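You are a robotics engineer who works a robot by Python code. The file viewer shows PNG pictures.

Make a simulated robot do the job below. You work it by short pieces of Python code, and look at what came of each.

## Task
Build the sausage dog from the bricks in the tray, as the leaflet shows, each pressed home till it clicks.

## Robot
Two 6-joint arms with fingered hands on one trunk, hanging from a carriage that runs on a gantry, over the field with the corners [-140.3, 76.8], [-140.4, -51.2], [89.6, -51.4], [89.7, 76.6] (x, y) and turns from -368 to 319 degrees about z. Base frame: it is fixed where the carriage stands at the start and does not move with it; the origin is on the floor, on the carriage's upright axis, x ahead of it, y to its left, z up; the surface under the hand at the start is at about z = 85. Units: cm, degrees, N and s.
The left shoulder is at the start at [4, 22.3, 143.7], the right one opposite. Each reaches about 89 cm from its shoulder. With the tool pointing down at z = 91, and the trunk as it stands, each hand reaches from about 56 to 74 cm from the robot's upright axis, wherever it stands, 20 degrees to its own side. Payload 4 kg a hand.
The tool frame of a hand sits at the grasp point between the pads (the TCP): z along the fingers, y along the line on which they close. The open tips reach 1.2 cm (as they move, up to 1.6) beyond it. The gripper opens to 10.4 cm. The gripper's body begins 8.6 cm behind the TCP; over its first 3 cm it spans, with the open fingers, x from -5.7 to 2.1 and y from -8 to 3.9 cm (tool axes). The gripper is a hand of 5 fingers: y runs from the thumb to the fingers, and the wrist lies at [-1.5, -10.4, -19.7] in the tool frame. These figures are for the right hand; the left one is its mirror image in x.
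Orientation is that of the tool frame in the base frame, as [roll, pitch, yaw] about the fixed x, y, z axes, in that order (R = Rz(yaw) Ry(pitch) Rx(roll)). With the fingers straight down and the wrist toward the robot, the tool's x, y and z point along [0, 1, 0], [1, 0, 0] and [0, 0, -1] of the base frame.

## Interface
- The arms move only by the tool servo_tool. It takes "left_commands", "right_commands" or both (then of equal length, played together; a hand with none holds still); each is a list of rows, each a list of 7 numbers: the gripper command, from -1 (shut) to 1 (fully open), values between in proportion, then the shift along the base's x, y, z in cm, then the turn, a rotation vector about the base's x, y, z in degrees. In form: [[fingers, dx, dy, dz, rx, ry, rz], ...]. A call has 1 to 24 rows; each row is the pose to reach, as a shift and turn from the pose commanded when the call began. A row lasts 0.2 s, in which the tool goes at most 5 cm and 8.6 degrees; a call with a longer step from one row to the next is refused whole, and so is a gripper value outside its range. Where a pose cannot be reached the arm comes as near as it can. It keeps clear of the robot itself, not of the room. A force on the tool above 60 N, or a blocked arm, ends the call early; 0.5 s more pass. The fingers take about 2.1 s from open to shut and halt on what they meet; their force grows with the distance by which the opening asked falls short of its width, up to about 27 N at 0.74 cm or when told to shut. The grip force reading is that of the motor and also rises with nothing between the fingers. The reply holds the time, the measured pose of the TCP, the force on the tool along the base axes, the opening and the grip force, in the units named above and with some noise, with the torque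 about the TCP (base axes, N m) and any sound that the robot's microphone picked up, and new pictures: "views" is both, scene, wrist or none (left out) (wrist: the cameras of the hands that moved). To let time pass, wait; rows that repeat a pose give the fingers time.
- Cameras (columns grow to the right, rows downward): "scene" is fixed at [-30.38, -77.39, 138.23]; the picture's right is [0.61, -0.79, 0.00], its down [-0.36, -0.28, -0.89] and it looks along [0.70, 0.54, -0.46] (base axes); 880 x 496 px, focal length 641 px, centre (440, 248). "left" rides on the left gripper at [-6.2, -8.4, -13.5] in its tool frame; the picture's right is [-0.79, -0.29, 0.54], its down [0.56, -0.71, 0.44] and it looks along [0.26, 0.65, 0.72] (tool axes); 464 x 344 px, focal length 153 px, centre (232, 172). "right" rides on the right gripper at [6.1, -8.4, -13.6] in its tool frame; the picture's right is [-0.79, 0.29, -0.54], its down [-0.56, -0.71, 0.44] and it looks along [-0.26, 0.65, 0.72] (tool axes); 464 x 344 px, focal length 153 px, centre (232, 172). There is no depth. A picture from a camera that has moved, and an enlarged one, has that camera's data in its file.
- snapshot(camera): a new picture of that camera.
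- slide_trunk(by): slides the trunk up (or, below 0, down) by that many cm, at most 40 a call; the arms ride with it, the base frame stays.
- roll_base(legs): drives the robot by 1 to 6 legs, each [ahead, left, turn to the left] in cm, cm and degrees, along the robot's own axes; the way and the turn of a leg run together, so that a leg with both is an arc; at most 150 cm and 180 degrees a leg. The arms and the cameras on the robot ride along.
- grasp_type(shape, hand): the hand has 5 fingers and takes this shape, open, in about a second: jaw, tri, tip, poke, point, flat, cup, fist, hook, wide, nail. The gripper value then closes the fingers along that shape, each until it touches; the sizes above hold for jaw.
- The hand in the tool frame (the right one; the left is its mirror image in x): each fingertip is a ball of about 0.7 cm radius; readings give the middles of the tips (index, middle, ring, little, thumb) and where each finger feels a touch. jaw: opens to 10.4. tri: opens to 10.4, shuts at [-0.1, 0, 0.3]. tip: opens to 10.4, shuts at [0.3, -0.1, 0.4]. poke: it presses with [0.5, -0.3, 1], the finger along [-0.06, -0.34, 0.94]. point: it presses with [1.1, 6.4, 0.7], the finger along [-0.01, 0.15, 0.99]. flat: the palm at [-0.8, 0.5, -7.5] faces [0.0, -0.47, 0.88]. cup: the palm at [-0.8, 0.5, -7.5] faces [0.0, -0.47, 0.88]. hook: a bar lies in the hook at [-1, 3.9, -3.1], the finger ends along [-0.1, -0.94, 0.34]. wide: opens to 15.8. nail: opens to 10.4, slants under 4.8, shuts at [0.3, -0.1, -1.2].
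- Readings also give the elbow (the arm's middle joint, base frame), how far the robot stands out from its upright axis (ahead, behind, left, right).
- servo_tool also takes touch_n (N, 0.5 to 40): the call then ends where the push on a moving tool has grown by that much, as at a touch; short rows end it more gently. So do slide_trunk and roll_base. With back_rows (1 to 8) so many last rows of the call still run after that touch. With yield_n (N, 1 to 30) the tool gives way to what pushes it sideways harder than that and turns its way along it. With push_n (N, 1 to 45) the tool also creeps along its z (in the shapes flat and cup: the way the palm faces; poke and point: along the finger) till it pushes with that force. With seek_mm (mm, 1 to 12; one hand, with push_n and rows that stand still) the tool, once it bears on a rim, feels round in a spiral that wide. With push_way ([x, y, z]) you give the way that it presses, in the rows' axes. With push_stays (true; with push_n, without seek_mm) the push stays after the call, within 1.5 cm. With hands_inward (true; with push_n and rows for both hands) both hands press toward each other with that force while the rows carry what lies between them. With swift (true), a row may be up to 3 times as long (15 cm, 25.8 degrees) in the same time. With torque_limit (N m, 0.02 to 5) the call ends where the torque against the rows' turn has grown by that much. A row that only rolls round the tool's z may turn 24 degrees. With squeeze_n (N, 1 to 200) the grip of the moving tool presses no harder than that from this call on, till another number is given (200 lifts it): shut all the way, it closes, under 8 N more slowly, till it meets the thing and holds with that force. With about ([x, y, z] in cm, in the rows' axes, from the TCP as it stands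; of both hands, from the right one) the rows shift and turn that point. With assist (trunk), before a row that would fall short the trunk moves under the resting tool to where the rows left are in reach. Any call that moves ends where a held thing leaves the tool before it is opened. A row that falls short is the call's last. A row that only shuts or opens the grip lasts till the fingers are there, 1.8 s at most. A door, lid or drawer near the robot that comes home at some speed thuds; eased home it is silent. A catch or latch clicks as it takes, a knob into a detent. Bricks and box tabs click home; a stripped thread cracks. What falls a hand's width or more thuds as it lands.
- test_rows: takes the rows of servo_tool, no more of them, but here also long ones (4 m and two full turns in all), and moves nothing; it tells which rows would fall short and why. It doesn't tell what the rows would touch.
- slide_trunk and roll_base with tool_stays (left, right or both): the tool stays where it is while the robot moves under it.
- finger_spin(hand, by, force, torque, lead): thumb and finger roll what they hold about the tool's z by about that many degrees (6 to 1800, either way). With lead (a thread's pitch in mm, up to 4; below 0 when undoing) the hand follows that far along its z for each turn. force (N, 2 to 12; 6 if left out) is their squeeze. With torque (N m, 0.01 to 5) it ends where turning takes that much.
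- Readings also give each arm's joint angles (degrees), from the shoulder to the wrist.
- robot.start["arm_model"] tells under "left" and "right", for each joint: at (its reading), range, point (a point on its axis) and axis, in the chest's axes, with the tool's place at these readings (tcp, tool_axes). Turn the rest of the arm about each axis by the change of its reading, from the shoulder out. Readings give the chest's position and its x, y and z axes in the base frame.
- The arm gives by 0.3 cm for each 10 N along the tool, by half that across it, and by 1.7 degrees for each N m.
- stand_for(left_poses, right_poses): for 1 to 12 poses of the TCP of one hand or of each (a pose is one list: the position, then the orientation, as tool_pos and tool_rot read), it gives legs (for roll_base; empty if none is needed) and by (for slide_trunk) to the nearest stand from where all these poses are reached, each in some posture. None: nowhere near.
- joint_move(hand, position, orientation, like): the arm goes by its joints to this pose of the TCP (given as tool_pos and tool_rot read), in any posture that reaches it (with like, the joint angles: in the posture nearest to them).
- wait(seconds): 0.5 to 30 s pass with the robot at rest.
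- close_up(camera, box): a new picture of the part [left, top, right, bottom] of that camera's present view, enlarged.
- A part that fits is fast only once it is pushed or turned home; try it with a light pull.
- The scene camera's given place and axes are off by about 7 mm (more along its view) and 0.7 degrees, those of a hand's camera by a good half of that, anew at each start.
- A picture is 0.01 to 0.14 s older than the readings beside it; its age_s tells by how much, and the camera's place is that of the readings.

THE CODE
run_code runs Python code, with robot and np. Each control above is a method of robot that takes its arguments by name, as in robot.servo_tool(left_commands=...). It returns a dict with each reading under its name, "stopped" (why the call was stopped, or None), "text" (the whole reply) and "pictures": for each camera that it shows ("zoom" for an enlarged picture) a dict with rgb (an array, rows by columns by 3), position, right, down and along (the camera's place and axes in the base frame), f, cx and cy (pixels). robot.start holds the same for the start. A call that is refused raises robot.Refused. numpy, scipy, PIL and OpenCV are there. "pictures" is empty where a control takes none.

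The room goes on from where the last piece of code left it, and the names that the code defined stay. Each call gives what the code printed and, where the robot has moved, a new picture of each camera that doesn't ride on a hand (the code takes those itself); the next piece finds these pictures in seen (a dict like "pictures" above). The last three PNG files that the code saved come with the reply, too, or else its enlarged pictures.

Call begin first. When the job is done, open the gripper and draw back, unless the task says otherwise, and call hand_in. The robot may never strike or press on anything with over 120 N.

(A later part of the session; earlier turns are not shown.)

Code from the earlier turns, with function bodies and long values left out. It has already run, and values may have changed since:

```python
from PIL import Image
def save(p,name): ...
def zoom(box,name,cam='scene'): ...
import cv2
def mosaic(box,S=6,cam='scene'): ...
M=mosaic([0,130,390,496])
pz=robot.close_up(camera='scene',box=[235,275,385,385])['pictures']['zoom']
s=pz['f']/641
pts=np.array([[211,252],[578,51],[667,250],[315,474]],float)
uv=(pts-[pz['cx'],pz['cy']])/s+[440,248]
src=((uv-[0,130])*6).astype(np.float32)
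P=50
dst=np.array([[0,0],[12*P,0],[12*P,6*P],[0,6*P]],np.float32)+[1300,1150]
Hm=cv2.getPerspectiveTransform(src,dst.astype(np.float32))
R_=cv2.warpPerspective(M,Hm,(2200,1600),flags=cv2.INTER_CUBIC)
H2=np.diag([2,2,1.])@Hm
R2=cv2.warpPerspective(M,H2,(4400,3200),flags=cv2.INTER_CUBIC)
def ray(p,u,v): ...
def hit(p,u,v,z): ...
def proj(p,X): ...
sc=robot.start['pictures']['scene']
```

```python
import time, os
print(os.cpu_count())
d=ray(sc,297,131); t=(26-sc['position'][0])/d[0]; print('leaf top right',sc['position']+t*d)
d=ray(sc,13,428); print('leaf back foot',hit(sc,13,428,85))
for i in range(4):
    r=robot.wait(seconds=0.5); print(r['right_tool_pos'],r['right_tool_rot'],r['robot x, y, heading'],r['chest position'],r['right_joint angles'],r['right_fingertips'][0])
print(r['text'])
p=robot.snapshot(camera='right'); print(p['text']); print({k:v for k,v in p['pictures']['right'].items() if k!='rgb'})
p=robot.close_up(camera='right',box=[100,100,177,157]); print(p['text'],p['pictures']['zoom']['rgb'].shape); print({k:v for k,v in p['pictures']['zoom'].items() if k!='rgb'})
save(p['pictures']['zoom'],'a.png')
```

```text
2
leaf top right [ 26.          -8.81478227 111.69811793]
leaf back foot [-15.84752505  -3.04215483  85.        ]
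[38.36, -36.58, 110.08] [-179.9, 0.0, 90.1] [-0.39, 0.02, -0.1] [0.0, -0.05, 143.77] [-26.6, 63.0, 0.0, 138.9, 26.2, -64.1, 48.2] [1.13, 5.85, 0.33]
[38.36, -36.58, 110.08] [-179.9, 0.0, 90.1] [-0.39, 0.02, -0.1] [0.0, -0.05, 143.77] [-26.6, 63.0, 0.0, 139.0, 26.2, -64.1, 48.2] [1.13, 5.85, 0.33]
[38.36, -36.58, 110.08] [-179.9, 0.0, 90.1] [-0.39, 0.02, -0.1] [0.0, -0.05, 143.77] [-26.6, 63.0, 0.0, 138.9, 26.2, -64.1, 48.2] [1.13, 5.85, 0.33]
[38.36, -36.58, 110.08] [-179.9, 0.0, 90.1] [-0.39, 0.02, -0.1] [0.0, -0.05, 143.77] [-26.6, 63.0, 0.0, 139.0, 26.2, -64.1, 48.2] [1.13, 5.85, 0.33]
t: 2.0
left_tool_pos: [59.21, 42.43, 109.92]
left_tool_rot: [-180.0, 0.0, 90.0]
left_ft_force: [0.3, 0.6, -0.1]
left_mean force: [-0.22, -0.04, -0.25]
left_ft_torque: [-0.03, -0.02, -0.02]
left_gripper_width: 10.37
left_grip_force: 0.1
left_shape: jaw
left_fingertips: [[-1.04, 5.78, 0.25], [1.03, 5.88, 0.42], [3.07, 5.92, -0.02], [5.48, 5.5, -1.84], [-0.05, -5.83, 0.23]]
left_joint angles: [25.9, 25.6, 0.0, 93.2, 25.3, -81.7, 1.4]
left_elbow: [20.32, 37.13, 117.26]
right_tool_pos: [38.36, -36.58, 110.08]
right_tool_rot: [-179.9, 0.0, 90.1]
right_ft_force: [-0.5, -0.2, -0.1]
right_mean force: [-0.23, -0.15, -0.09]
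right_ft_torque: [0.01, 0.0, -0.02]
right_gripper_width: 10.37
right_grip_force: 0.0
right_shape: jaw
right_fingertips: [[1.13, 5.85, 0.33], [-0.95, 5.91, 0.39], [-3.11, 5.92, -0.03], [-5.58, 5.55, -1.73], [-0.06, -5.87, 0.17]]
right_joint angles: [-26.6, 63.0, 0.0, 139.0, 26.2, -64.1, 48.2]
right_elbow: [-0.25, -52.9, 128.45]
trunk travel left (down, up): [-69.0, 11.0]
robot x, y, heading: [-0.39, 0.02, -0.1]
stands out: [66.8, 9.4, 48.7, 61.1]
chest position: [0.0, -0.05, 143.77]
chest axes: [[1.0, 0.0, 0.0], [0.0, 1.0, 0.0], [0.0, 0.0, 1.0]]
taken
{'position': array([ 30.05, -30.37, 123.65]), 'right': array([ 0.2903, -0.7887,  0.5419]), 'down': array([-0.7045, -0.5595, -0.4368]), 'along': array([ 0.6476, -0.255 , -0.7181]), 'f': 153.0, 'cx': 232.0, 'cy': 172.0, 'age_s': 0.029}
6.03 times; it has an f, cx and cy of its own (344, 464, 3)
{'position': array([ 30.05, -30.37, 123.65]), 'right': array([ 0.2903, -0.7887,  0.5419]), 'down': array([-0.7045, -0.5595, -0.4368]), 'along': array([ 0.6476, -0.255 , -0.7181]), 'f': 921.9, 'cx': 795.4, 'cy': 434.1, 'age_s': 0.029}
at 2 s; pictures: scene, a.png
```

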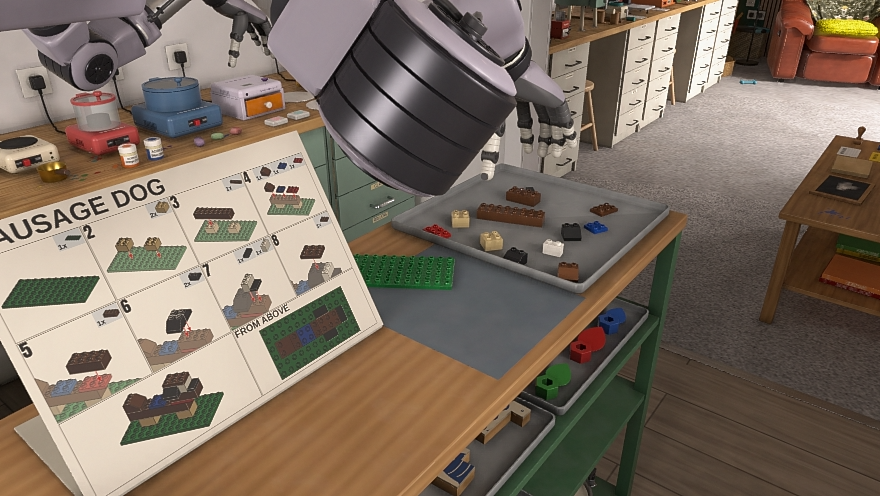

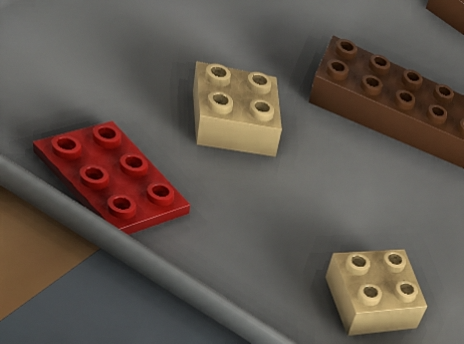

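```python
src=r'''
import numpy as np, cv2, time
from PIL import Image, ImageDraw
from scipy.spatial.transform import Rotation as Rot
from scipy.optimize import least_squares
np.set_printoptions(suppress=True,precision=3,linewidth=150)
ST={'r':None,'g':{'left':1.0,'right':1.0}}
def rpy2R(a): return Rot.from_euler('xyz',a,degrees=True).as_matrix()
def R2rpy(R): return Rot.from_matrix(R).as_euler('xyz',degrees=True)
def rv2R(v): return Rot.from_rotvec(np.asarray(v,float),degrees=True).as_matrix()
def R2rv(R): return Rot.from_matrix(R).as_rotvec(degrees=True)
def Rz(a): return rv2R([0,0,a])
def Rdown(yaw):
    # tool z down, tool y at heading yaw (deg)
    c,s=np.cos(np.radians(yaw)),np.sin(np.radians(yaw))
    return np.array([[-s,c,0],[c,s,0],[0,0,-1.]])
def upd(r):
    ST['r']=r
    if r.get('stopped'): print('STOPPED:',r['stopped'])
    for l in r['text'].split('\n'):
        if any(w in l.lower() for w in ['sound','click','thud','heard','short']): print('  >>',l)
    return r
def pose(h='right'):
    r=ST['r']; return np.array(r[h+'_tool_pos'],float),rpy2R(r[h+'_tool_rot'])
def yaw_of(R): return np.degrees(np.arctan2(R[1,1],R[0,1]))
def st(h='right'):
    r=ST['r'];p,R=pose(h)
    print(h,'p',p,'yaw %.1f'%yaw_of(R),'z',R[:,2],'F',r.get(h+'_mean force',r[h+'_ft_force']),'w',r[h+'_gripper_width'],'gf',r[h+'_grip_force'],'q',r[h+'_joint angles'],'base',r['robot x, y, heading'],'chest',r['chest position'][2])
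def servo(h,rows,**k):
    rows=[[float(x) for x in row] for row in rows]
    r=robot.servo_tool(**{h+'_commands':rows},**k); ST['g'][h]=rows[-1][0]
    return upd(r)
def rel(h,d=(0,0,0),rv=(0,0,0),g=None,step=3.0,astep=6.0,hold=0,**k):
    d=np.array(d,float);rv=np.array(rv,float)
    if g is None:g=ST['g'][h]
    n=int(max(1,np.ceil(np.linalg.norm(d)/step),np.ceil(np.linalg.norm(rv)/astep)))
    done=0
    while done<n:
        m=min(24-hold,n-done)
        rows=[[g,*(d*(i+1)/n),*(rv*(i+1)/n)] for i in range(m)]
        if done+m==n: rows+=[rows[-1]]*hold
        r=servo(h,rows,**k); done+=m
        if r['stopped']: break
    return r
def goto(h,p=None,R=None,fine=0,**k):
    for i in range(1+fine):
        p0,R0=pose(h)
        if p is None:p=p0
        if R is None:R=R0
        d=np.array(p,float)-p0; rv=R2rv(R@R0.T)
        if i>0 and np.linalg.norm(d)<0.025 and np.linalg.norm(rv)<0.15: break
        r=rel(h,d,rv,**k)
        if r['stopped']: break
    return ST['r']
def wait(s=0.5): return upd(robot.wait(seconds=s))
def save(p,name):
    Image.fromarray(np.asarray(p['rgb'] if isinstance(p,dict) else p).astype(np.uint8)).save(name)
def snap(c): return robot.snapshot(camera=c)['pictures'][c]
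def ray(p,u,v):
    d=p['along']+p['right']*(u-p['cx'])/p['f']+p['down']*(v-p['cy'])/p['f']
    return d/np.linalg.norm(d)
def hit(p,u,v,z):
    d=ray(p,u,v);t=(z-p['position'][2])/d[2]
    return p['position']+t*d
def proj(p,X):
    X=np.asarray(X,float);d=X-p['position']
    a=d@p['along']
    return np.stack([p['cx']+p['f']*(d@p['right'])/a,p['cy']+p['f']*(d@p['down'])/a],-1)
AM=robot.start['arm_model']
def fk(h,q):
    m=AM[h];T=np.eye(4);pts=[]
    for i in range(7):
        a=np.array(m['axis'][i]);pt=np.array(m['point'][i])
        pts.append((T@np.r_[pt,1])[:3])
        if np.linalg.norm(a)<.5: continue
        R=rv2R(a/np.linalg.norm(a)*(q[i]-m['at'][i]));Ti=np.eye(4);Ti[:3,:3]=R;Ti[:3,3]=pt-R@pt
        T=T@Ti
    return (T@np.r_[m['tcp'],1])[:3],T[:3,:3]@np.array(m['tool_axes']).T,np.array(pts)
IDX=[0,1,3,4,5,6]
def ik(h,p,R,q0):
    m=AM[h];lo=np.array([m['range'][i][0] for i in IDX]);hi=np.array([m['range'][i][1] for i in IDX])
    def full(x):
        q=np.zeros(7);q[IDX]=x;return q
    def f(x):
        pp,RR,_=fk(h,full(x));return np.r_[pp-p,R2rv(RR@R.T)*0.3]
    s=least_squares(f,np.clip(np.array(q0,float)[IDX],lo+.1,hi-.1),bounds=(lo,hi))
    return full(s.x),np.linalg.norm(s.fun),min((s.x-lo).min(),(hi-s.x).min())
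'''
open('lib1.py','w').write(src);exec(src)
ST['r']=r
for h in ['left','right']:
    pp,RR,pts=fk(h,r[h+'_joint angles']);print(pp+r['chest position'],R2rpy(RR),pts+r['chest position'])
print(R2rpy(Rdown(0)))
L=snap('left');Rr=snap('right')
print('wall base',hit(L,235,170,0),hit(L,265,147,0),'counter foot',hit(L,268,266,0),'counter top',hit(L,208,300,90),hit(L,200,250,90))
print('scene counter',hit(sc,322,123,90),hit(sc,0,207,90))
print('desk',hit(Rr,325,262,85),hit(Rr,338,340,85))
```

```text
[ 59.287  42.461 110.06 ] [179.899  -0.059  90.036] [[  4.     15.19  143.77 ]
 [  4.     22.25  143.77 ]
 [  8.064  26.708 135.396]
 [ 20.283  37.117 117.183]
 [ 30.279  38.185 119.559]
 [ 48.803  43.936 129.774]
 [ 52.12   43.943 125.389]]
[ 38.384 -36.633 110.08 ] [-179.993   -0.057   90.143] [[  4.    -15.28  143.77 ]
 [  4.    -22.35  143.77 ]
 [  1.902 -31.552 139.583]
 [ -0.293 -53.005 128.449]
 [  8.664 -48.138 126.744]
 [ 27.945 -38.172 129.804]
 [ 31.247 -38.157 125.415]]
[180.   0.  90.]
wall base [162.046  76.256  -0.   ] [164.084  35.485   0.   ] counter foot [66.927 82.19   0.   ] counter top [54.168 64.695 90.   ] [64.86  64.862 90.   ]
scene counter [80.837 47.479 90.   ] [ 6.332 54.629 90.   ]
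desk [ 54.572 -94.035  85.   ] [ 33.582 -96.915  85.   ]
at 2 s; pictures: none, as the robot has not moved
```

```python
print(robot.test_rows(left_commands=[[1,-10,-10,22,0,0,0]])['text'])
q,e,mg=ik('left',np.array([49,32,132.])-[0,0,143.77],Rdown(0),r['left_joint angles']);print(q,e,mg,fk('left',q)[2]+[0,0,143.77])
for shape in ['jaw','tri','tip','nail']:
    upd(robot.grasp_type(shape=shape,hand='right'))
    for g in [0.0,-0.4,-0.7]:
        r=servo('right',[[g,0,0,0,0,0,0]]*3)
        print(shape,g,r['right_gripper_width'],r['right_fingertips'],r['right_tool_pos'])
        if g==-0.4:
            globals()['im_'+shape]=robot.close_up(camera='scene',box=[450,60,620,200])['pictures']['zoom']['rgb']
            globals()['imr_'+shape]=robot.close_up(camera='right',box=[160,110,340,260])['pictures']['zoom']['rgb']
save(np.vstack([np.hstack([im_jaw,im_tri]),np.hstack([im_tip,im_nail])]),'a.png')
save(np.vstack([np.hstack([imr_jaw,imr_tri]),np.hstack([imr_tip,imr_nail])]),'b.png')
```

```text
left hand would fall short: row 1 (row 1: joint 5 at its end (1 is at the shoulder); short by 6.6 cm and 0.0 degrees; another posture of the arm reaches the last pose; with assist the robot looks for a place from which the rows are in reach)
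left fingertips at the last pose, as now bent (base frame): [[55.1, 31.4, 131.7], [55.2, 33.5, 131.6], [55.2, 35.6, 132.0], [54.8, 38.0, 133.8], [43.4, 32.5, 131.8]]
[  34.227   34.172    0.     132.653   44.588 -115.      28.92 ] 2.4264705295818727 1.4210854715202004e-14 [[  4.     15.24  143.77 ]
 [  4.     22.3   143.77 ]
 [  8.802  28.096 136.709]
 [ 22.52   41.626 121.94 ]
 [ 28.145  39.118 130.234]
 [ 36.85   36.627 150.198]
 [ 40.479  36.082 146.104]]
jaw 0.0 5.15 [[0.71, 3.23, 0.31], [-0.95, 3.32, 0.44], [-3.01, 3.34, -0.01], [-5.0, 3.37, -1.12], [0.04, -3.39, 0.3]] [38.36, -36.58, 110.08]
jaw -0.4 3.29 [[0.87, 2.18, 0.4], [-0.95, 2.32, 0.4], [-2.79, 2.32, -0.03], [-4.84, 2.47, -1.23], [-0.08, -2.39, 0.27]] [38.36, -36.58, 110.08]
jaw -0.7 1.64 [[0.76, 1.49, 0.39], [-1.02, 1.48, 0.4], [-2.73, 1.45, -0.07], [-4.72, 1.65, -1.2], [-0.02, -1.62, 0.31]] [38.36, -36.58, 110.08]
tri 0.0 5.3 [[0.9, 3.29, 0.41], [-1.03, 3.49, 0.44], [-2.57, -0.76, -5.48], [-4.2, -0.99, -6.22], [0.0, -3.46, 0.22]] [38.36, -36.58, 110.08]
tri -0.4 3.24 [[0.76, 2.25, 0.4], [-0.96, 2.25, 0.46], [-2.57, -0.76, -5.48], [-4.17, -0.95, -6.21], [0.03, -2.22, 0.24]] [38.36, -36.58, 110.08]
tri -0.7 1.37 [[0.71, 1.57, 0.33], [-1.04, 1.6, 0.39], [-2.69, -0.68, -5.53], [-4.17, -0.95, -6.21], [-0.05, -1.54, 0.35]] [38.36, -36.58, 110.08]
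tip 0.0 5.19 [[0.77, 3.18, 0.38], [-1.01, -0.34, -4.72], [-2.69, -0.68, -5.53], [-4.33, -1.04, -6.22], [0.02, -3.37, 0.37]] [38.36, -36.58, 110.08]
tip -0.4 3.05 [[0.7, 2.22, 0.39], [-1.01, -0.34, -4.72], [-2.54, -0.72, -5.5], [-4.19, -0.75, -6.25], [-0.04, -2.48, 0.25]] [38.36, -36.58, 110.08]
tip -0.7 1.45 [[0.65, 1.36, 0.39], [-1.01, -0.34, -4.72], [-2.54, -0.72, -5.5], [-4.21, -0.99, -6.17], [0.02, -1.53, 0.33]] [38.36, -36.58, 110.08]
nail 0.0 5.18 [[0.9, 3.17, -0.83], [-1.01, -0.34, -4.72], [-2.54, -0.72, -5.5], [-4.21, -1.0, -6.03], [0.1, -3.36, -1.03]] [38.36, -36.58, 110.08]
nail -0.4 2.99 [[0.9, 2.17, -1.21], [-1.01, -0.34, -4.72], [-2.54, -0.72, -5.5], [-4.16, -0.98, -6.26], [-0.01, -2.3, -1.37]] [38.36, -36.58, 110.08]
nail -0.7 1.5 [[0.67, 1.42, -1.16], [-1.01, -0.34, -4.72], [-2.54, -0.72, -5.5], [-4.21, -1.0, -6.1], [0.1, -1.56, -1.35]] [38.36, -36.58, 110.08]
at 27 s; pictures: scene, a.png, b.png
```

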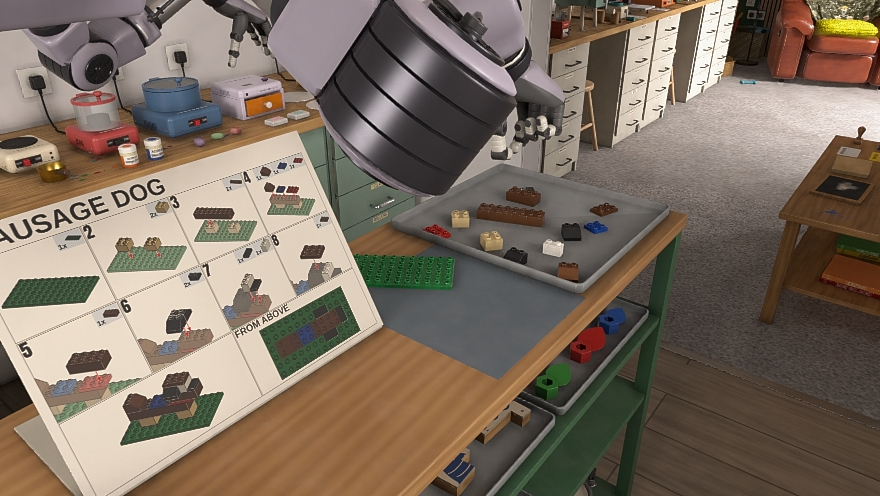

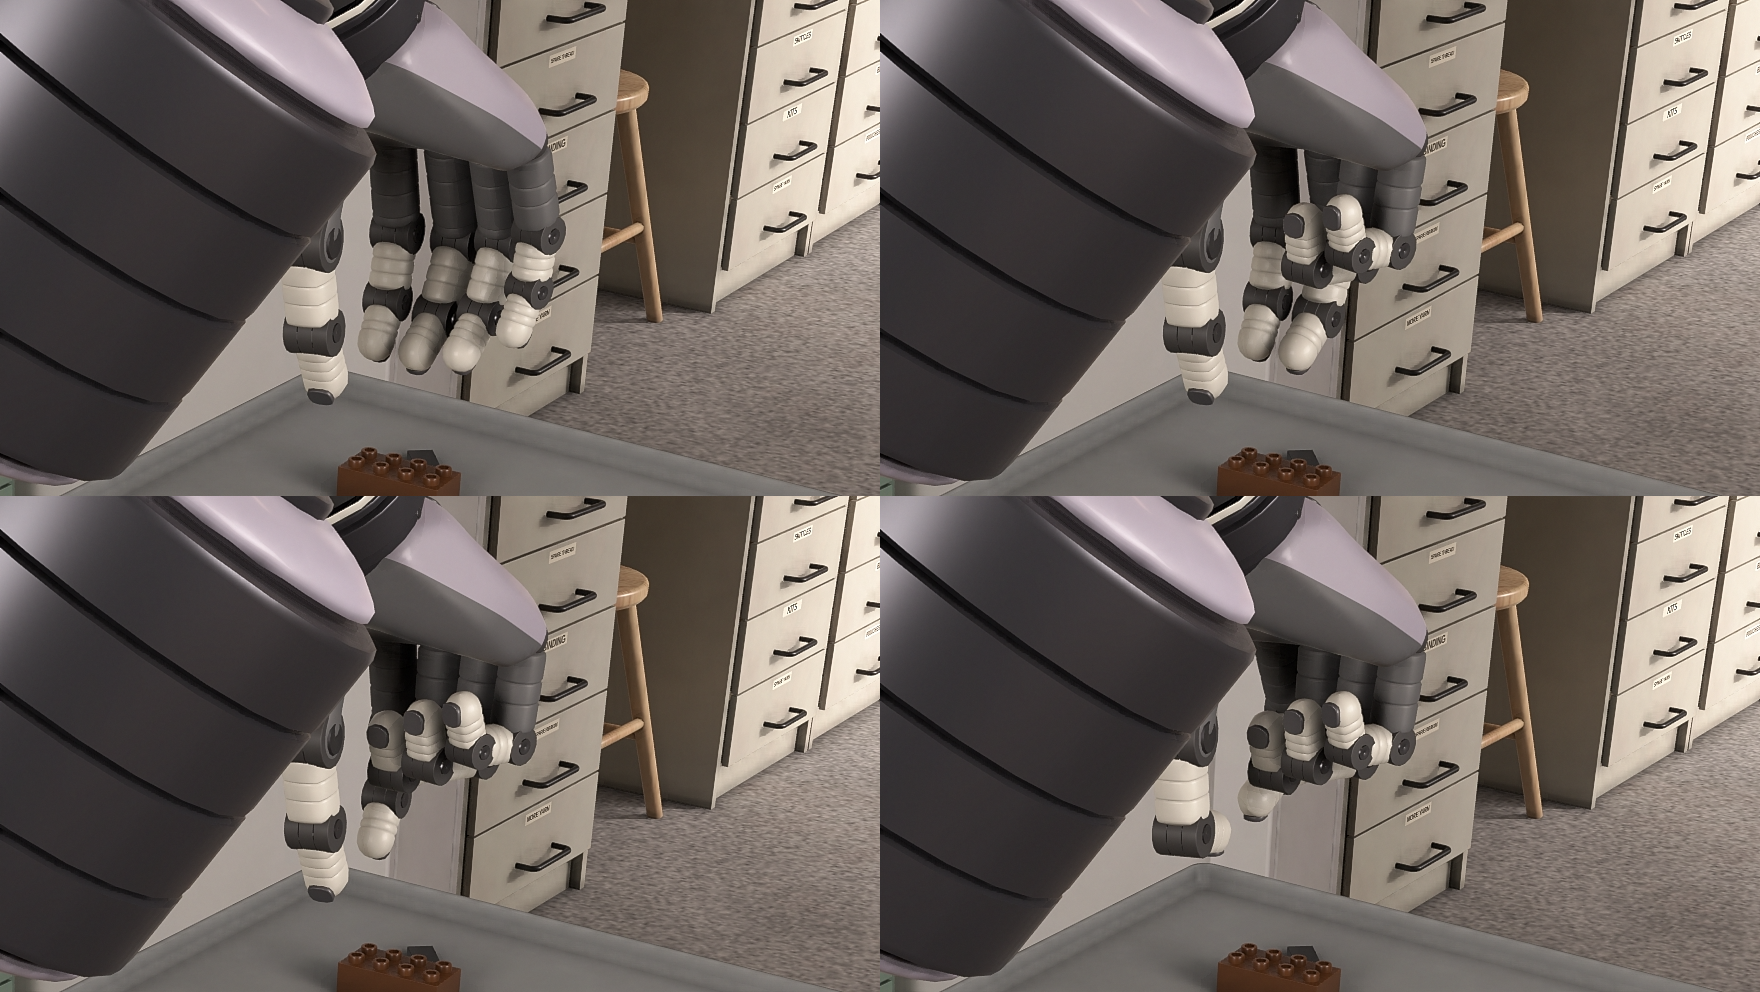

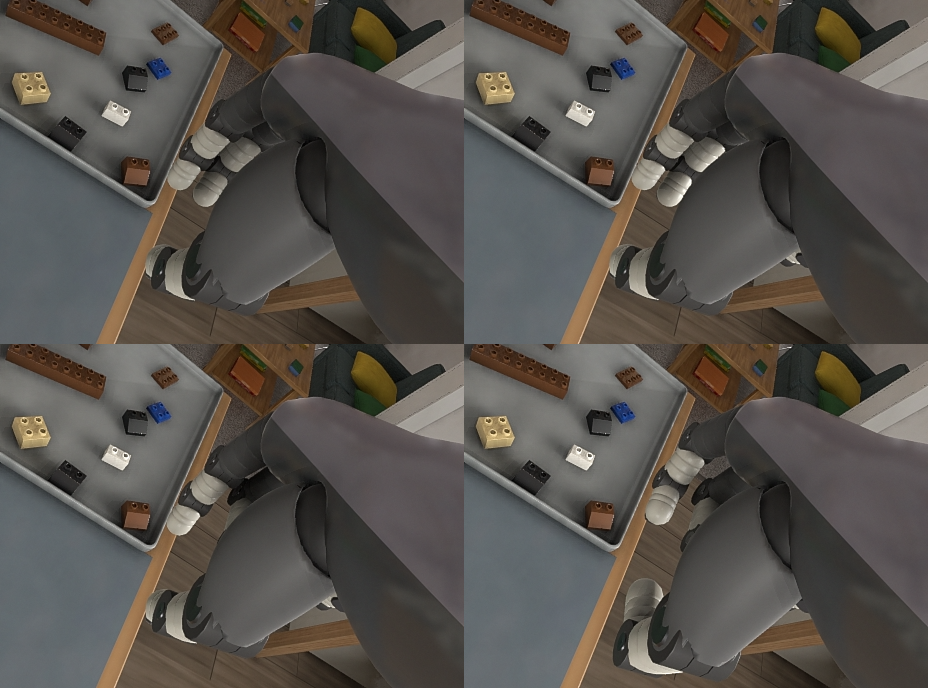

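```python
upd(robot.grasp_type(shape='tri',hand='right'))
for tp,pit in [([58,30,140],-55),([55,28,140],-55),([60,30,150],-70)]:
    Rl=rv2R([0,pit,0])@Rdown(0)
    q,e,mg=ik('left',np.array(tp)-[0,0,143.77],Rl,r['left_joint angles']);print(q,e,mg,'\n',fk('left',q)[2][3:]+[0,0,143.77])
print(robot.test_rows(left_commands=[[1,-1,-12,30,0,-55,0]])['text'])
```

```text
[ 25.736  10.941   0.    132.364   4.812 -65.802   8.063] 1.4130766427456668e-13 11.636081357073323 
 [[ 21.402  28.831 114.658]
 [ 27.93   27.992 122.62 ]
 [ 35.845  31.502 142.759]
 [ 41.339  31.502 142.951]]
[ 24.431   4.138   0.    138.658   1.674 -71.055   3.286] 1.3293128208721583e-13 5.341811560084551 
 [[ 20.956  24.783 113.781]
 [ 26.732  24.391 122.337]
 [ 32.845  29.502 142.759]
 [ 38.339  29.502 142.951]]
[ 35.089   9.628   0.    127.765   3.612 -55.679   7.128] 3.865184404715113e-14 16.235314258315228 
 [[ 25.983  28.055 117.758]
 [ 31.818  27.443 126.26 ]
 [ 37.886  31.502 146.93 ]
 [ 43.143  31.502 148.539]]
every row is in reach
left fingertips at the last pose, as now bent (base frame): [[61.8, 29.4, 144.5], [62.0, 31.5, 144.6], [61.6, 33.6, 144.8], [59.9, 36.0, 145.5], [55.0, 30.5, 135.0]]
at 28 s; pictures: scene
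```

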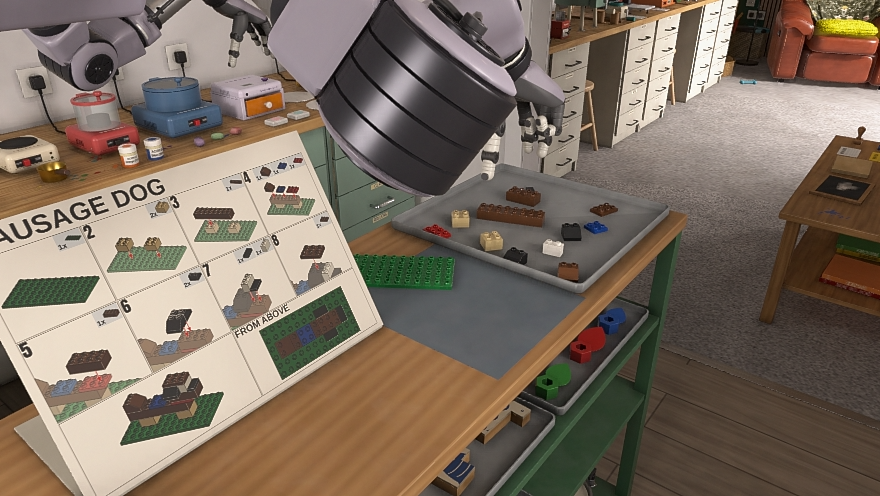

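```python
for q in ([65,20,0,115,0,-70,0],[60,35,0,115,10,-70,0],[55,60,0,125,25,-70,20]):
    pp,RR,pts=fk('left',q);print(pp+[0,0,143.77],R2rpy(RR),'\n',pts[3:]+[0,0,143.77])
```

```text
[ 57.631  41.2   168.854] [105.651  -8.31  108.264] 
 [[ 34.585  34.068 132.856]
 [ 37.691  33.579 142.696]
 [ 36.232  36.424 164.383]
 [ 41.185  37.753 166.365]]
[ 56.604  47.473 166.062] [110.269 -16.351 110.815] 
 [[ 29.925  42.035 132.305]
 [ 34.026  41.216 141.751]
 [ 35.111  41.737 163.639]
 [ 40.191  43.191 165.159]]
[ 48.48   48.566 169.072] [109.656 -14.368 108.687] 
 [[ 19.831  52.098 136.387]
 [ 24.163  49.34  145.35 ]
 [ 26.829  43.618 166.343]
 [ 31.93   44.913 167.931]]
at 28 s; pictures: none, as the robot has not moved
```

```python
pp,RR,pts=fk('left',[62,20,0,112,0,-55,0]);print(pp+[0,0,143.77],pts[3:]+[0,0,143.77])
r=goto('left',pp+[0,0,143.77],RR,step=4);st('left');print(r['left_elbow'],r['stands out'])
r=upd(robot.slide_trunk(by=6));st()
# where to stand for the placing yaw
def stand_eval(base,H,P,yaw,zc,q0=[10,40,0,100,20,-60,20]):
    p=Rz(-H)@(np.array(P,float)-[base[0],base[1],zc]);q,e,mg=ik('right',p,Rdown(yaw-H),q0)
    pts=fk('right',q)[2]@Rz(H).T+[base[0],base[1],zc]
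    return q.round(0),round(e,2),round(mg),pts[3].round(0),pts[5].round(0)
for base,H in [((85,25),-120),((78,33),-110),((70,38),-100),((60,42),-90),((88,5),-140)]:
    for P,yaw in [((38,-14,87),-143),((38,-14,100),-143),((41,-18,93),-53)]:
        print(base,H,P,yaw,stand_eval(base,H,P,yaw,146))
```

```text
[ 59.432  40.662 170.214] [[ 33.972  34.068 131.27 ]
 [ 38.063  33.763 140.751]
 [ 38.784  36.953 162.427]
 [ 43.432  37.976 165.179]]
left p [ 59.3   40.86 170.29] yaw -37.0 z [ 0.939  0.325 -0.113] F [-0.6, 1.2, -0.9] w 10.37 gf 0.1 q [62.3, 20.5, 0.0, 112.0, 0.5, -55.4, -0.2] base [-0.39, 0.02, -0.1] chest 143.76
[33.61, 34.56, 131.46] [61.8, 9.4, 45.6, 61.1]
right p [ 38.27 -36.68 116.14] yaw -0.0 z [-0.003  0.    -1.   ] F [-0.7, -0.6, 0.2] w 9.93 gf 0.0 q [-27.0, 63.5, 0.0, 138.9, 26.0, -63.6, 48.8] base [-0.39, 0.02, -0.1] chest 149.73
(85, 25) -120 (38, -14, 87) -143 (array([ 17., -10.,   0.,  59., -34., -45.,  41.]), np.float64(0.0), 13, array([ 63.,  19., 115.]), array([ 45.,  -7., 107.]))
(85, 25) -120 (38, -14, 100) -143 (array([ 17., -14.,   0.,  85., -29., -68.,  26.]), np.float64(0.0), 9, array([ 65.,  18., 115.]), array([ 45.,  -7., 120.]))
(85, 25) -120 (41, -18, 93) -53 (array([ 34.,  -1.,   0.,  57.,  34., -77., -71.]), np.float64(0.0), 22, array([ 53.,  14., 119.]), array([ 34., -11., 113.]))
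(78, 33) -110 (38, -14, 87) -143 (array([ 20., -11.,   0.,  53., -42., -48.,  56.]), np.float64(0.0), 12, array([ 57.,  21., 115.]), array([ 45.,  -7., 107.]))
(78, 33) -110 (38, -14, 100) -143 (array([ 19., -15.,   0.,  80., -36., -69.,  38.]), np.float64(0.0), 8, array([ 59.,  21., 115.]), array([ 45.,  -7., 120.]))
(78, 33) -110 (41, -18, 93) -53 (array([ 33.,  -1.,   0.,  58.,  31., -71., -62.]), np.float64(0.0), 22, array([ 49.,  17., 119.]), array([ 34., -11., 113.]))
(70, 38) -100 (38, -14, 87) -143 (array([ 19., -11.,   0.,  53., -46., -53.,  67.]), np.float64(0.0), 12, array([ 51.,  23., 115.]), array([ 45.,  -7., 107.]))
(70, 38) -100 (38, -14, 100) -143 (array([ 18., -15.,   0.,  79., -42., -72.,  48.]), np.float64(0.0), 8, array([ 54.,  23., 115.]), array([ 45.,  -7., 120.]))
(70, 38) -100 (41, -18, 93) -53 (array([ 28.,  -0.,   0.,  65.,  28., -68., -52.]), np.float64(0.0), 23, array([ 44.,  19., 117.]), array([ 34., -11., 113.]))
(60, 42) -90 (38, -14, 87) -143 (array([ 21., -13.,   0.,  50., -51., -58.,  78.]), np.float64(0.0), 10, array([ 45.,  23., 116.]), array([ 45.,  -7., 107.]))
(60, 42) -90 (38, -14, 100) -143 (array([ 19., -17.,   0.,  77., -48., -76.,  59.]), np.float64(0.0), 6, array([ 48.,  24., 116.]), array([ 45.,  -7., 120.]))
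(60, 42) -90 (41, -18, 93) -53 (array([ 25.,  -2.,   0.,  69.,  22., -65., -41.]), np.float64(0.0), 21, array([ 39.,  21., 116.]), array([ 34., -11., 113.]))
(88, 5) -140 (38, -14, 87) -143 (array([  4., -13.,   0.,  79., -18., -46.,   8.]), np.float64(0.0), 10, array([ 72.,  10., 113.]), array([ 45.,  -7., 107.]))
(88, 5) -140 (38, -14, 100) -143 (array([  5., -19.,   0., 102., -19., -69.,  -1.]), np.float64(0.0), 4, array([ 73.,   7., 114.]), array([ 45.,  -7., 120.]))
(88, 5) -140 (41, -18, 93) -53 (array([ 23.,  -5.,   0.,  74.,  32., -93., -82.]), np.float64(0.0), 18, array([ 60.,   7., 116.]), array([ 34., -11., 113.]))
at 33 s; pictures: scene
```

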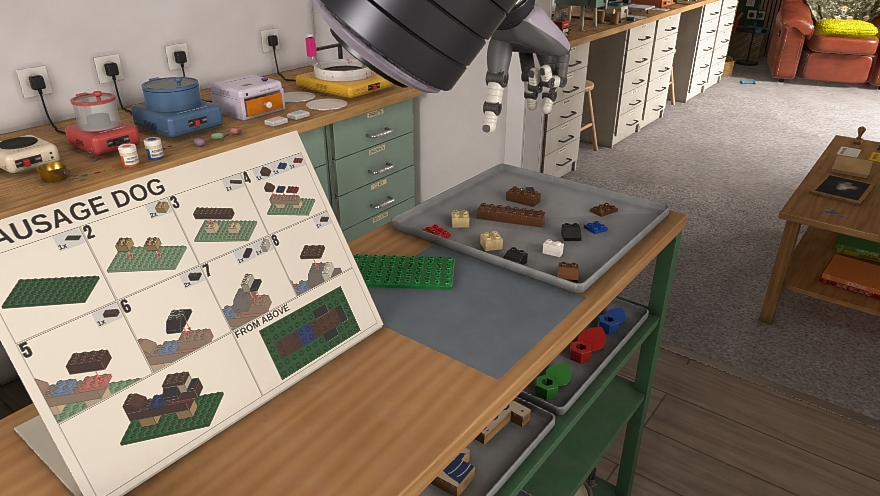

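```python
res=[]
for bx in [65,75,85]:
  for by in [20,30,40]:
    for H in [-120,-105,-90,-75]:
        out=[stand_eval((bx,by),H,P,yaw,146) for P,yaw in [((35,-10,87),-143),((41,-18,103),-143),((41,-18,93),-53)]]
        if max(o[1] for o in out)<0.01: res.append((min(o[2] for o in out),bx,by,H,out[0][0],out[1][0],out[2][0]))
res.sort(key=lambda x:-x[0])
for x in res[:10]:print(x)
```

```text
(34, 85, 40, -90, array([ 12.,  17.,   0.,  62., -16., -52.,  60.]), array([ 24.,  11.,   0.,  77., -18., -78.,  51.]), array([ 32.,  25.,   0.,  50.,  53., -65., -62.]))
(32, 85, 40, -75, array([ -9.,  33.,   0.,  74.,  -4., -54.,  79.]), array([  3.,  36.,   0.,  94.,   2., -83.,  70.]), array([  5.,  47.,   0.,  69.,  75., -53., -49.]))
(30, 85, 30, -90, array([ -8.,  21.,   0.,  82., -13., -55.,  65.]), array([  6.,  16.,   0., 101., -13., -85.,  53.]), array([  7.,  34.,   0.,  82.,  61., -63., -48.]))
(30, 85, 30, -75, array([-30.,  37.,   0.,  90.,  -7., -53.,  93.]), array([-23.,  51.,   0., 114.,   8., -82.,  92.]), array([-26.,  61.,   0.,  91.,  84., -32., -38.]))
(25, 75, 40, -75, array([ -7.,  21.,   0.,  82., -16., -63.,  79.]), array([  9.,  19.,   0.,  96., -15., -90.,  66.]), array([  2.,  37.,   0.,  83.,  56., -54., -33.]))
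(25, 85, 20, -90, array([-26.,  26.,   0.,  95., -13., -52.,  75.]), array([-13.,  24.,   0., 119.,  -9., -87.,  62.]), array([-17.,  47.,   0., 100.,  68., -49., -40.]))
(24, 65, 40, -75, array([ -4.,   8.,   0.,  83., -29., -68.,  78.]), array([ 14.,   3.,   0.,  93., -31., -91.,  63.]), array([  5.,  24.,   0.,  90.,  39., -60., -26.]))
(22, 85, 20, -105, array([ -8.,  11.,   0.,  88., -16., -53.,  49.]), array([  5.,  -1.,   0., 107., -23., -81.,  35.]), array([  8.,  22.,   0.,  89.,  51., -75., -55.]))
(21, 65, 30, -75, array([-20.,   5.,   0.,  97., -33., -67.,  81.]), array([ -1.,  -2.,   0., 112., -36., -93.,  60.]), array([-14.,  27.,   0., 108.,  36., -56., -17.]))
(21, 75, 30, -90, array([ -8.,   8.,   0.,  88., -26., -60.,  65.]), array([  8.,  -2.,   0., 102., -31., -86.,  48.]), array([  4.,  22.,   0.,  93.,  45., -67., -39.]))
at 33 s; pictures: none, as the robot has not moved
```

```python
src=r'''
def drive(x=None,y=None,H=None,**k):
    b=ST['r']['robot x, y, heading']; legs=[]
    h=b[2]
    if H is not None and abs(H-h)>0.5: legs.append([0,0,float(H-h)]);h=H
    if x is not None:
        d=Rz(-h)@np.array([x-b[0],y-b[1],0])
        if np.linalg.norm(d)>0.5: legs.append([float(d[0]),float(d[1]),0])
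    if legs: return upd(robot.roll_base(legs=legs,**k))
def stand_eval(base,H,P,yaw,zc,q0=[10,40,0,100,20,-60,20]):
    p=Rz(-H)@(np.array(P,float)-[base[0],base[1],zc]);q,e,mg=ik('right',p,Rdown(yaw-H),q0)
    pts=fk('right',q)[2]@Rz(H).T+[base[0],base[1],zc]
    return q.round(0),round(e,2),round(mg),pts[3].round(0),pts[5].round(0)
def reach(P,R,h='right'):
    r=ST['r'];A=np.array(r['chest axes']).T;c=np.array(r['chest position']);H=r['robot x, y, heading'][2];A=Rz(H)
    q,e,mg=ik(h,A.T@(np.array(P,float)-c),A.T@R,r[h+'_joint angles']);pts=fk(h,q)[2]@A.T+c
    return q.round(0),round(float(e),2),round(float(mg)),pts[3].round(0),pts[5].round(0)
'''
open('lib1.py','a').write(src);exec(src)
r=goto('right',[50,-36,121],Rdown(0));st()
r=drive(H=-92);st()
r=drive(82,36);st();print(r['text'])
p=snap('right');Image.fromarray(p['rgb']).resize((928,688),Image.LANCZOS).save('a.png')
```

```text
right p [ 50.36 -35.8  120.89] yaw 0.2 z [-0.003  0.002 -1.   ] F [0.4, 0.6, 0.2] w 3.12 gf 0.0 q [15.2, 25.7, 0.0, 121.8, 24.2, -97.3, 13.3] base [-0.39, 0.02, -0.1] chest 149.73
right p [-38.34 -48.39 120.89] yaw -92.8 z [-0.    -0.002 -1.   ] F [0.3, -0.2, 1.1] w 1.61 gf 0.1 q [15.0, 25.7, 0.0, 121.9, 24.1, -97.1, 13.4] base [0.12, -0.04, -92.8] chest 149.73
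right p [ 43.3  -11.01 121.04] yaw -93.5 z [-0.    -0.002 -1.   ] F [0.8, 0.5, 0.0] w 1.61 gf 0.0 q [15.1, 25.6, 0.0, 121.9, 23.9, -97.2, 13.3] base [82.3, 36.91, -93.2] chest 149.68
t: 43.0
left_tool_pos: [119.29, -24.73, 176.34]
left_tool_rot: [96.6, -9.5, 14.3]
left_ft_force: [-0.9, 0.5, -0.7]
left_ft_torque: [0.02, -0.02, -0.02]
left_gripper_width: 10.37
left_grip_force: 0.0
left_shape: jaw
left_fingertips: [[-1.04, 5.78, 0.25], [1.03, 5.88, 0.42], [3.07, 5.92, -0.02], [5.48, 5.5, -1.84], [-0.05, -5.83, 0.23]]
left_joint angles: [62.2, 20.5, 0.0, 112.1, 0.4, -55.3, -0.1]
left_elbow: [114.4, 0.75, 137.59]
right_tool_pos: [43.3, -11.01, 121.04]
right_tool_rot: [179.9, 0.0, -3.5]
right_ft_force: [0.8, 0.5, 0.0]
right_ft_torque: [0.01, -0.01, -0.01]
right_gripper_width: 1.61
right_grip_force: 0.0
right_shape: tri
right_fingertips: [[0.75, 1.51, 0.4], [-1.03, 1.47, 0.45], [-2.54, -0.72, -5.5], [-4.21, -0.98, -6.16], [0.0, -1.53, 0.26]]
right_joint angles: [15.1, 25.6, 0.0, 121.9, 23.9, -97.2, 13.3]
right_elbow: [44.39, 24.37, 120.82]
trunk travel left (down, up): [-75.1, 4.9]
robot x, y, heading: [82.3, 36.91, -93.2]
stands out: [61.8, 9.4, 45.6, 44.2]
chest position: [82.26, 36.94, 149.68]
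chest axes: [[-0.0615, -0.9981, 0.0003], [0.9981, -0.0615, -0.0001], [0.0001, 0.0003, 1.0]]
at 43 s; pictures: scene, a.png
```

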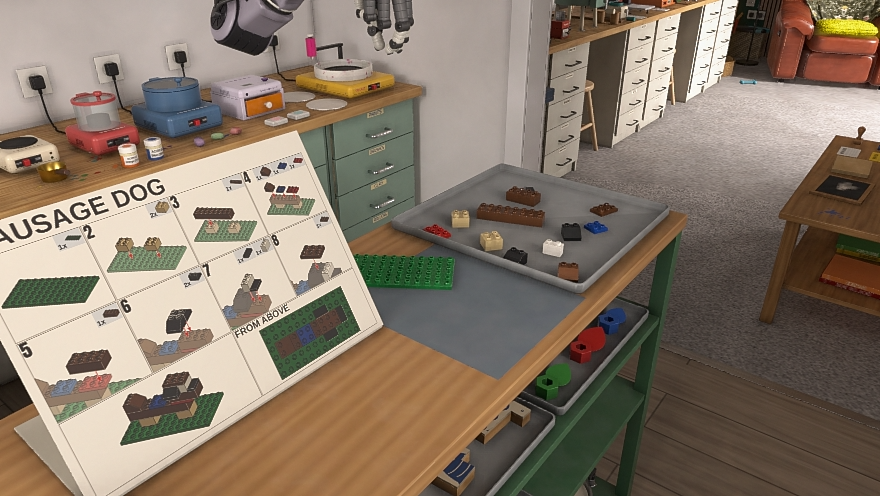

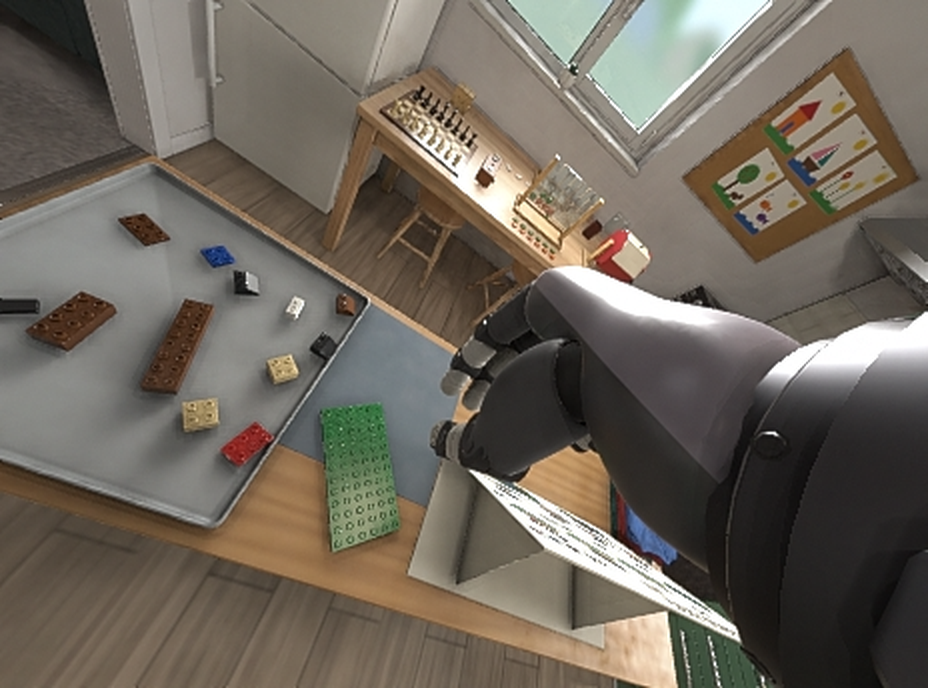

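```python
src=r'''
CAMSZ={'scene':(880,496,641.),'right':(464,344,153.),'left':(464,344,153.)}
def mosaic(cam,box,S=6):
    W0,H0,f0=CAMSZ[cam];c0=np.array([W0/2,H0/2])
    x0,y0,x1,y1=[int(round(v)) for v in box]
    x0=max(x0,0);y0=max(y0,0);x1=min(x1,W0);y1=min(y1,H0)
    W=int((x1-x0)*S);H=int((y1-y0)*S)
    out=np.zeros((H,W,3),np.uint8)
    tw,th=int(W0/S),int(H0/S)
    xs=[x0] if x1-x0<=tw else np.linspace(x0,x1-tw,int(np.ceil((x1-x0-tw)/(tw-3)))+1)
    ys=[y0] if y1-y0<=th else np.linspace(y0,y1-th,int(np.ceil((y1-y0-th)/(th-3)))+1)
    for ty in ys:
        for tx in xs:
            bx=[int(min(round(tx),W0-tw)),int(min(round(ty),H0-th))];bx+=[bx[0]+tw,bx[1]+th]
            p=robot.close_up(camera=cam,box=bx)['pictures']['zoom']
            s=p['f']/f0;k=S/s
            A=np.array([[k,0,S*(c0[0]-x0)-k*p['cx']+0.5*k-0.5],[0,k,S*(c0[1]-y0)-k*p['cy']+0.5*k-0.5]])
            w=cv2.warpAffine(p['rgb'],A,(W,H),flags=cv2.INTER_CUBIC,borderMode=cv2.BORDER_REPLICATE)
            m=cv2.warpAffine(np.ones(p['rgb'].shape[:2],np.uint8)*255,A,(W,H))
            m=(cv2.erode(m,np.ones((5,5)))>250)|((m>0)&(out.sum(2)==0))
            out[m]=w[m]
    o=dict(p);o.update(rgb=out,f=f0*S,cx=S*(c0[0]-x0),cy=S*(c0[1]-y0),cam=cam)
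    if cam!='scene':
        o['tp'],o['tR']=pose(cam); o['q']=ST['r'][cam+'_joint angles']
    return o
CAL={}   # cam -> (rv, dt) corrections in the camera's own axes
def fix(p,cal=None):
    if cal is None: cal=CAL.get(p['cam'])
    o=dict(p)
    if 'raw' not in o: o['raw']=(p['position'],p['right'],p['down'],p['along'])
    pos,a,b,c=o['raw']
    A=np.stack([a,b,c],1);U,_,Vt=np.linalg.svd(A);A=U@Vt
    if cal is not None:
        pos=pos+A@cal[3:6];A=A@rv2R(cal[:3])
    o.update(position=pos,right=A[:,0],down=A[:,1],along=A[:,2]);return o
def view(cam,X,S=6,pad=3):
    p=snap(cam);p['cam']=cam;p=fix(p)
    uv=proj(p,np.array(X,float).reshape(-1,3))
    return fix(mosaic(cam,[uv[:,0].min()-pad,uv[:,1].min()-pad,uv[:,0].max()+pad,uv[:,1].max()+pad],S))
def cube(c,hx,hy=None,z0=0,z1=0):
    hy=hx if hy is None else hy
    return np.array([[c[0]+a*hx,c[1]+b*hy,c[2]+z] for a in(-1,1) for b in(-1,1) for z in (z0,z1)])
def ortho(p,c,half,z,ppc=40,yaw=0):
    # top view on the plane z, picture right = heading yaw, up = yaw+90
    hx,hy=(half,half) if np.isscalar(half) else half
    a,b=np.meshgrid((np.arange(int(2*hx*ppc))+.5)/ppc-hx,hy-(np.arange(int(2*hy*ppc))+.5)/ppc)
    X=np.stack([a,b,0*a],-1)@Rz(yaw).T+[c[0],c[1],z]
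    uv=(proj(p,X)-0.5).astype(np.float32)
    return cv2.remap(p['rgb'],uv[...,0],uv[...,1],cv2.INTER_CUBIC)
def gam(im,g=0.6): return (255*(im/255.)**g).astype(np.uint8)
'''
open('lib1.py','a').write(src);exec(src)
print(reach([42,-14,98],Rdown(-143)))
r=goto('right',[44,-12,108],Rdown(-143),g=-0.2);st()
r=goto('right',[40,-14,98],Rdown(-143));r=wait(0.5);st()
t0=time.time()
v=view('right',cube([39,-14,85.6],10,11),S=4);print(v['rgb'].shape,time.time()-t0)
save(v,'a.png');save(ortho(v,[39,-14],13,86.0,ppc=35),'b.png')
```

```text
(array([ 13.,   3.,   0.,  79., -26., -68.,  55.]), 0.0, 26, array([ 57.,  24., 117.]), array([ 49.,  -7., 118.]))
right p [ 43.98 -12.09 107.94] yaw -142.9 z [ 0.  0. -1.] F [0.4, 0.9, 0.9] w 4.11 gf 0.1 q [12.6, 0.5, 0.0, 98.4, -26.7, -85.5, 45.4] base [82.32, 36.92, -93.2] chest 149.68
right p [ 40.29 -13.79  98.17] yaw -142.8 z [ 0.  0. -1.] F [0.01, -0.28, -0.3] w 4.11 gf 0.1 q [12.9, 5.4, 0.0, 78.7, -23.6, -67.9, 53.5] base [82.32, 36.92, -93.2] chest 149.68
(760, 640, 3) 7.126294374465942
at 47 s; pictures: scene, a.png, b.png
```

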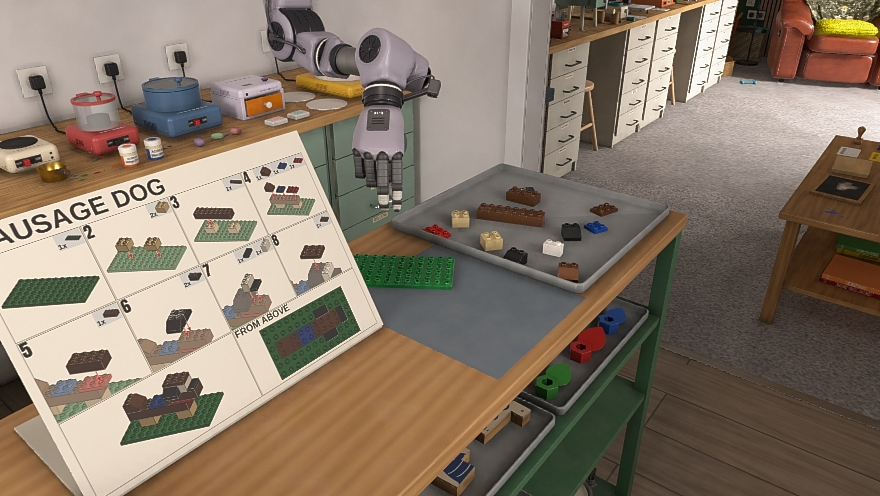

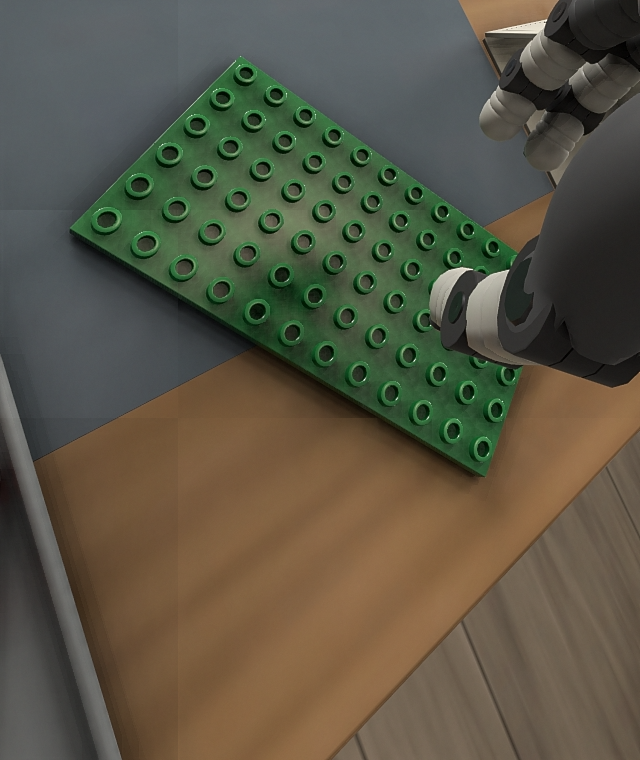

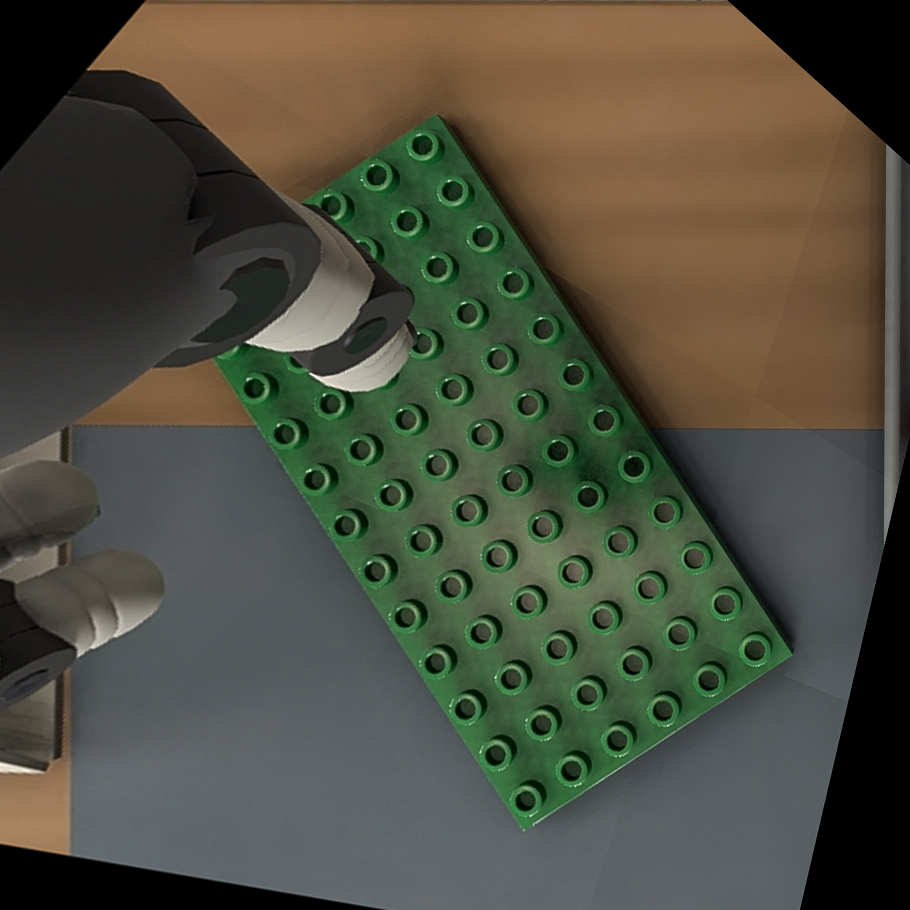

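```python
PL=np.array([39.57,-14.5,85.6,-56.6])
def plate_pts(PL,cs,rs,dz=0,pitch=1.6):
    L=np.stack([(np.asarray(cs,float)-5.5)*pitch,(np.asarray(rs,float)-2.5)*pitch,0*np.asarray(cs,float)+dz],-1)
    return L@Rz(PL[3]).T+PL[:3]
corn=plate_pts(PL,[-1,-1,12,12],[-1,6,-1,6])
views=[v]
poses=[([37,-11,92],Rdown(-146.6)),([41,-17,92],Rdown(-146.6)),([42,-15,95],Rdown(-120)),([41,-14,97],Rdown(-90)),([41,-16,96],Rdown(-170)),([39,-12,96],rv2R(Rz(-56.6)@[15,0,0])@Rdown(-146.6)),([40,-12,104],rv2R(Rz(-56.6)@[0,15,0])@Rdown(-146.6))]
for P,R in poses: print(reach(P,R))
```

```text
(array([ 10.,   9.,   0.,  70., -24., -59.,  62.]), 0.0, 32, array([ 54.,  26., 117.]), array([ 45.,  -4., 112.]))
(array([ 20.,   3.,   0.,  56., -31., -56.,  66.]), 0.0, 26, array([ 57.,  20., 119.]), array([ 49., -10., 112.]))
(array([ 11.,   7.,   0.,  77., -11., -55.,  31.]), 0.0, 30, array([ 55.,  25., 117.]), array([ 46.,  -5., 115.]))
(array([  9.,  17.,   0.,  85.,  20., -57.,  -5.]), 0.0, 40, array([ 49.,  27., 118.]), array([ 40.,  -4., 117.]))
(array([ 24.,   1.,   0.,  58., -36., -75.,  84.]), 0.0, 24, array([ 58.,  18., 119.]), array([ 51., -13., 116.]))
(array([ 17.,  11.,   0.,  74.,  -6., -77.,  52.]), 0.0, 34, array([ 52.,  22., 118.]), array([ 42.,  -8., 118.]))
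(array([ 18.,   2.,   0.,  81., -35., -86.,  46.]), 0.0, 25, array([ 58.,  21., 118.]), array([ 51.,  -9., 123.]))
at 47 s; pictures: none, as the robot has not moved
```

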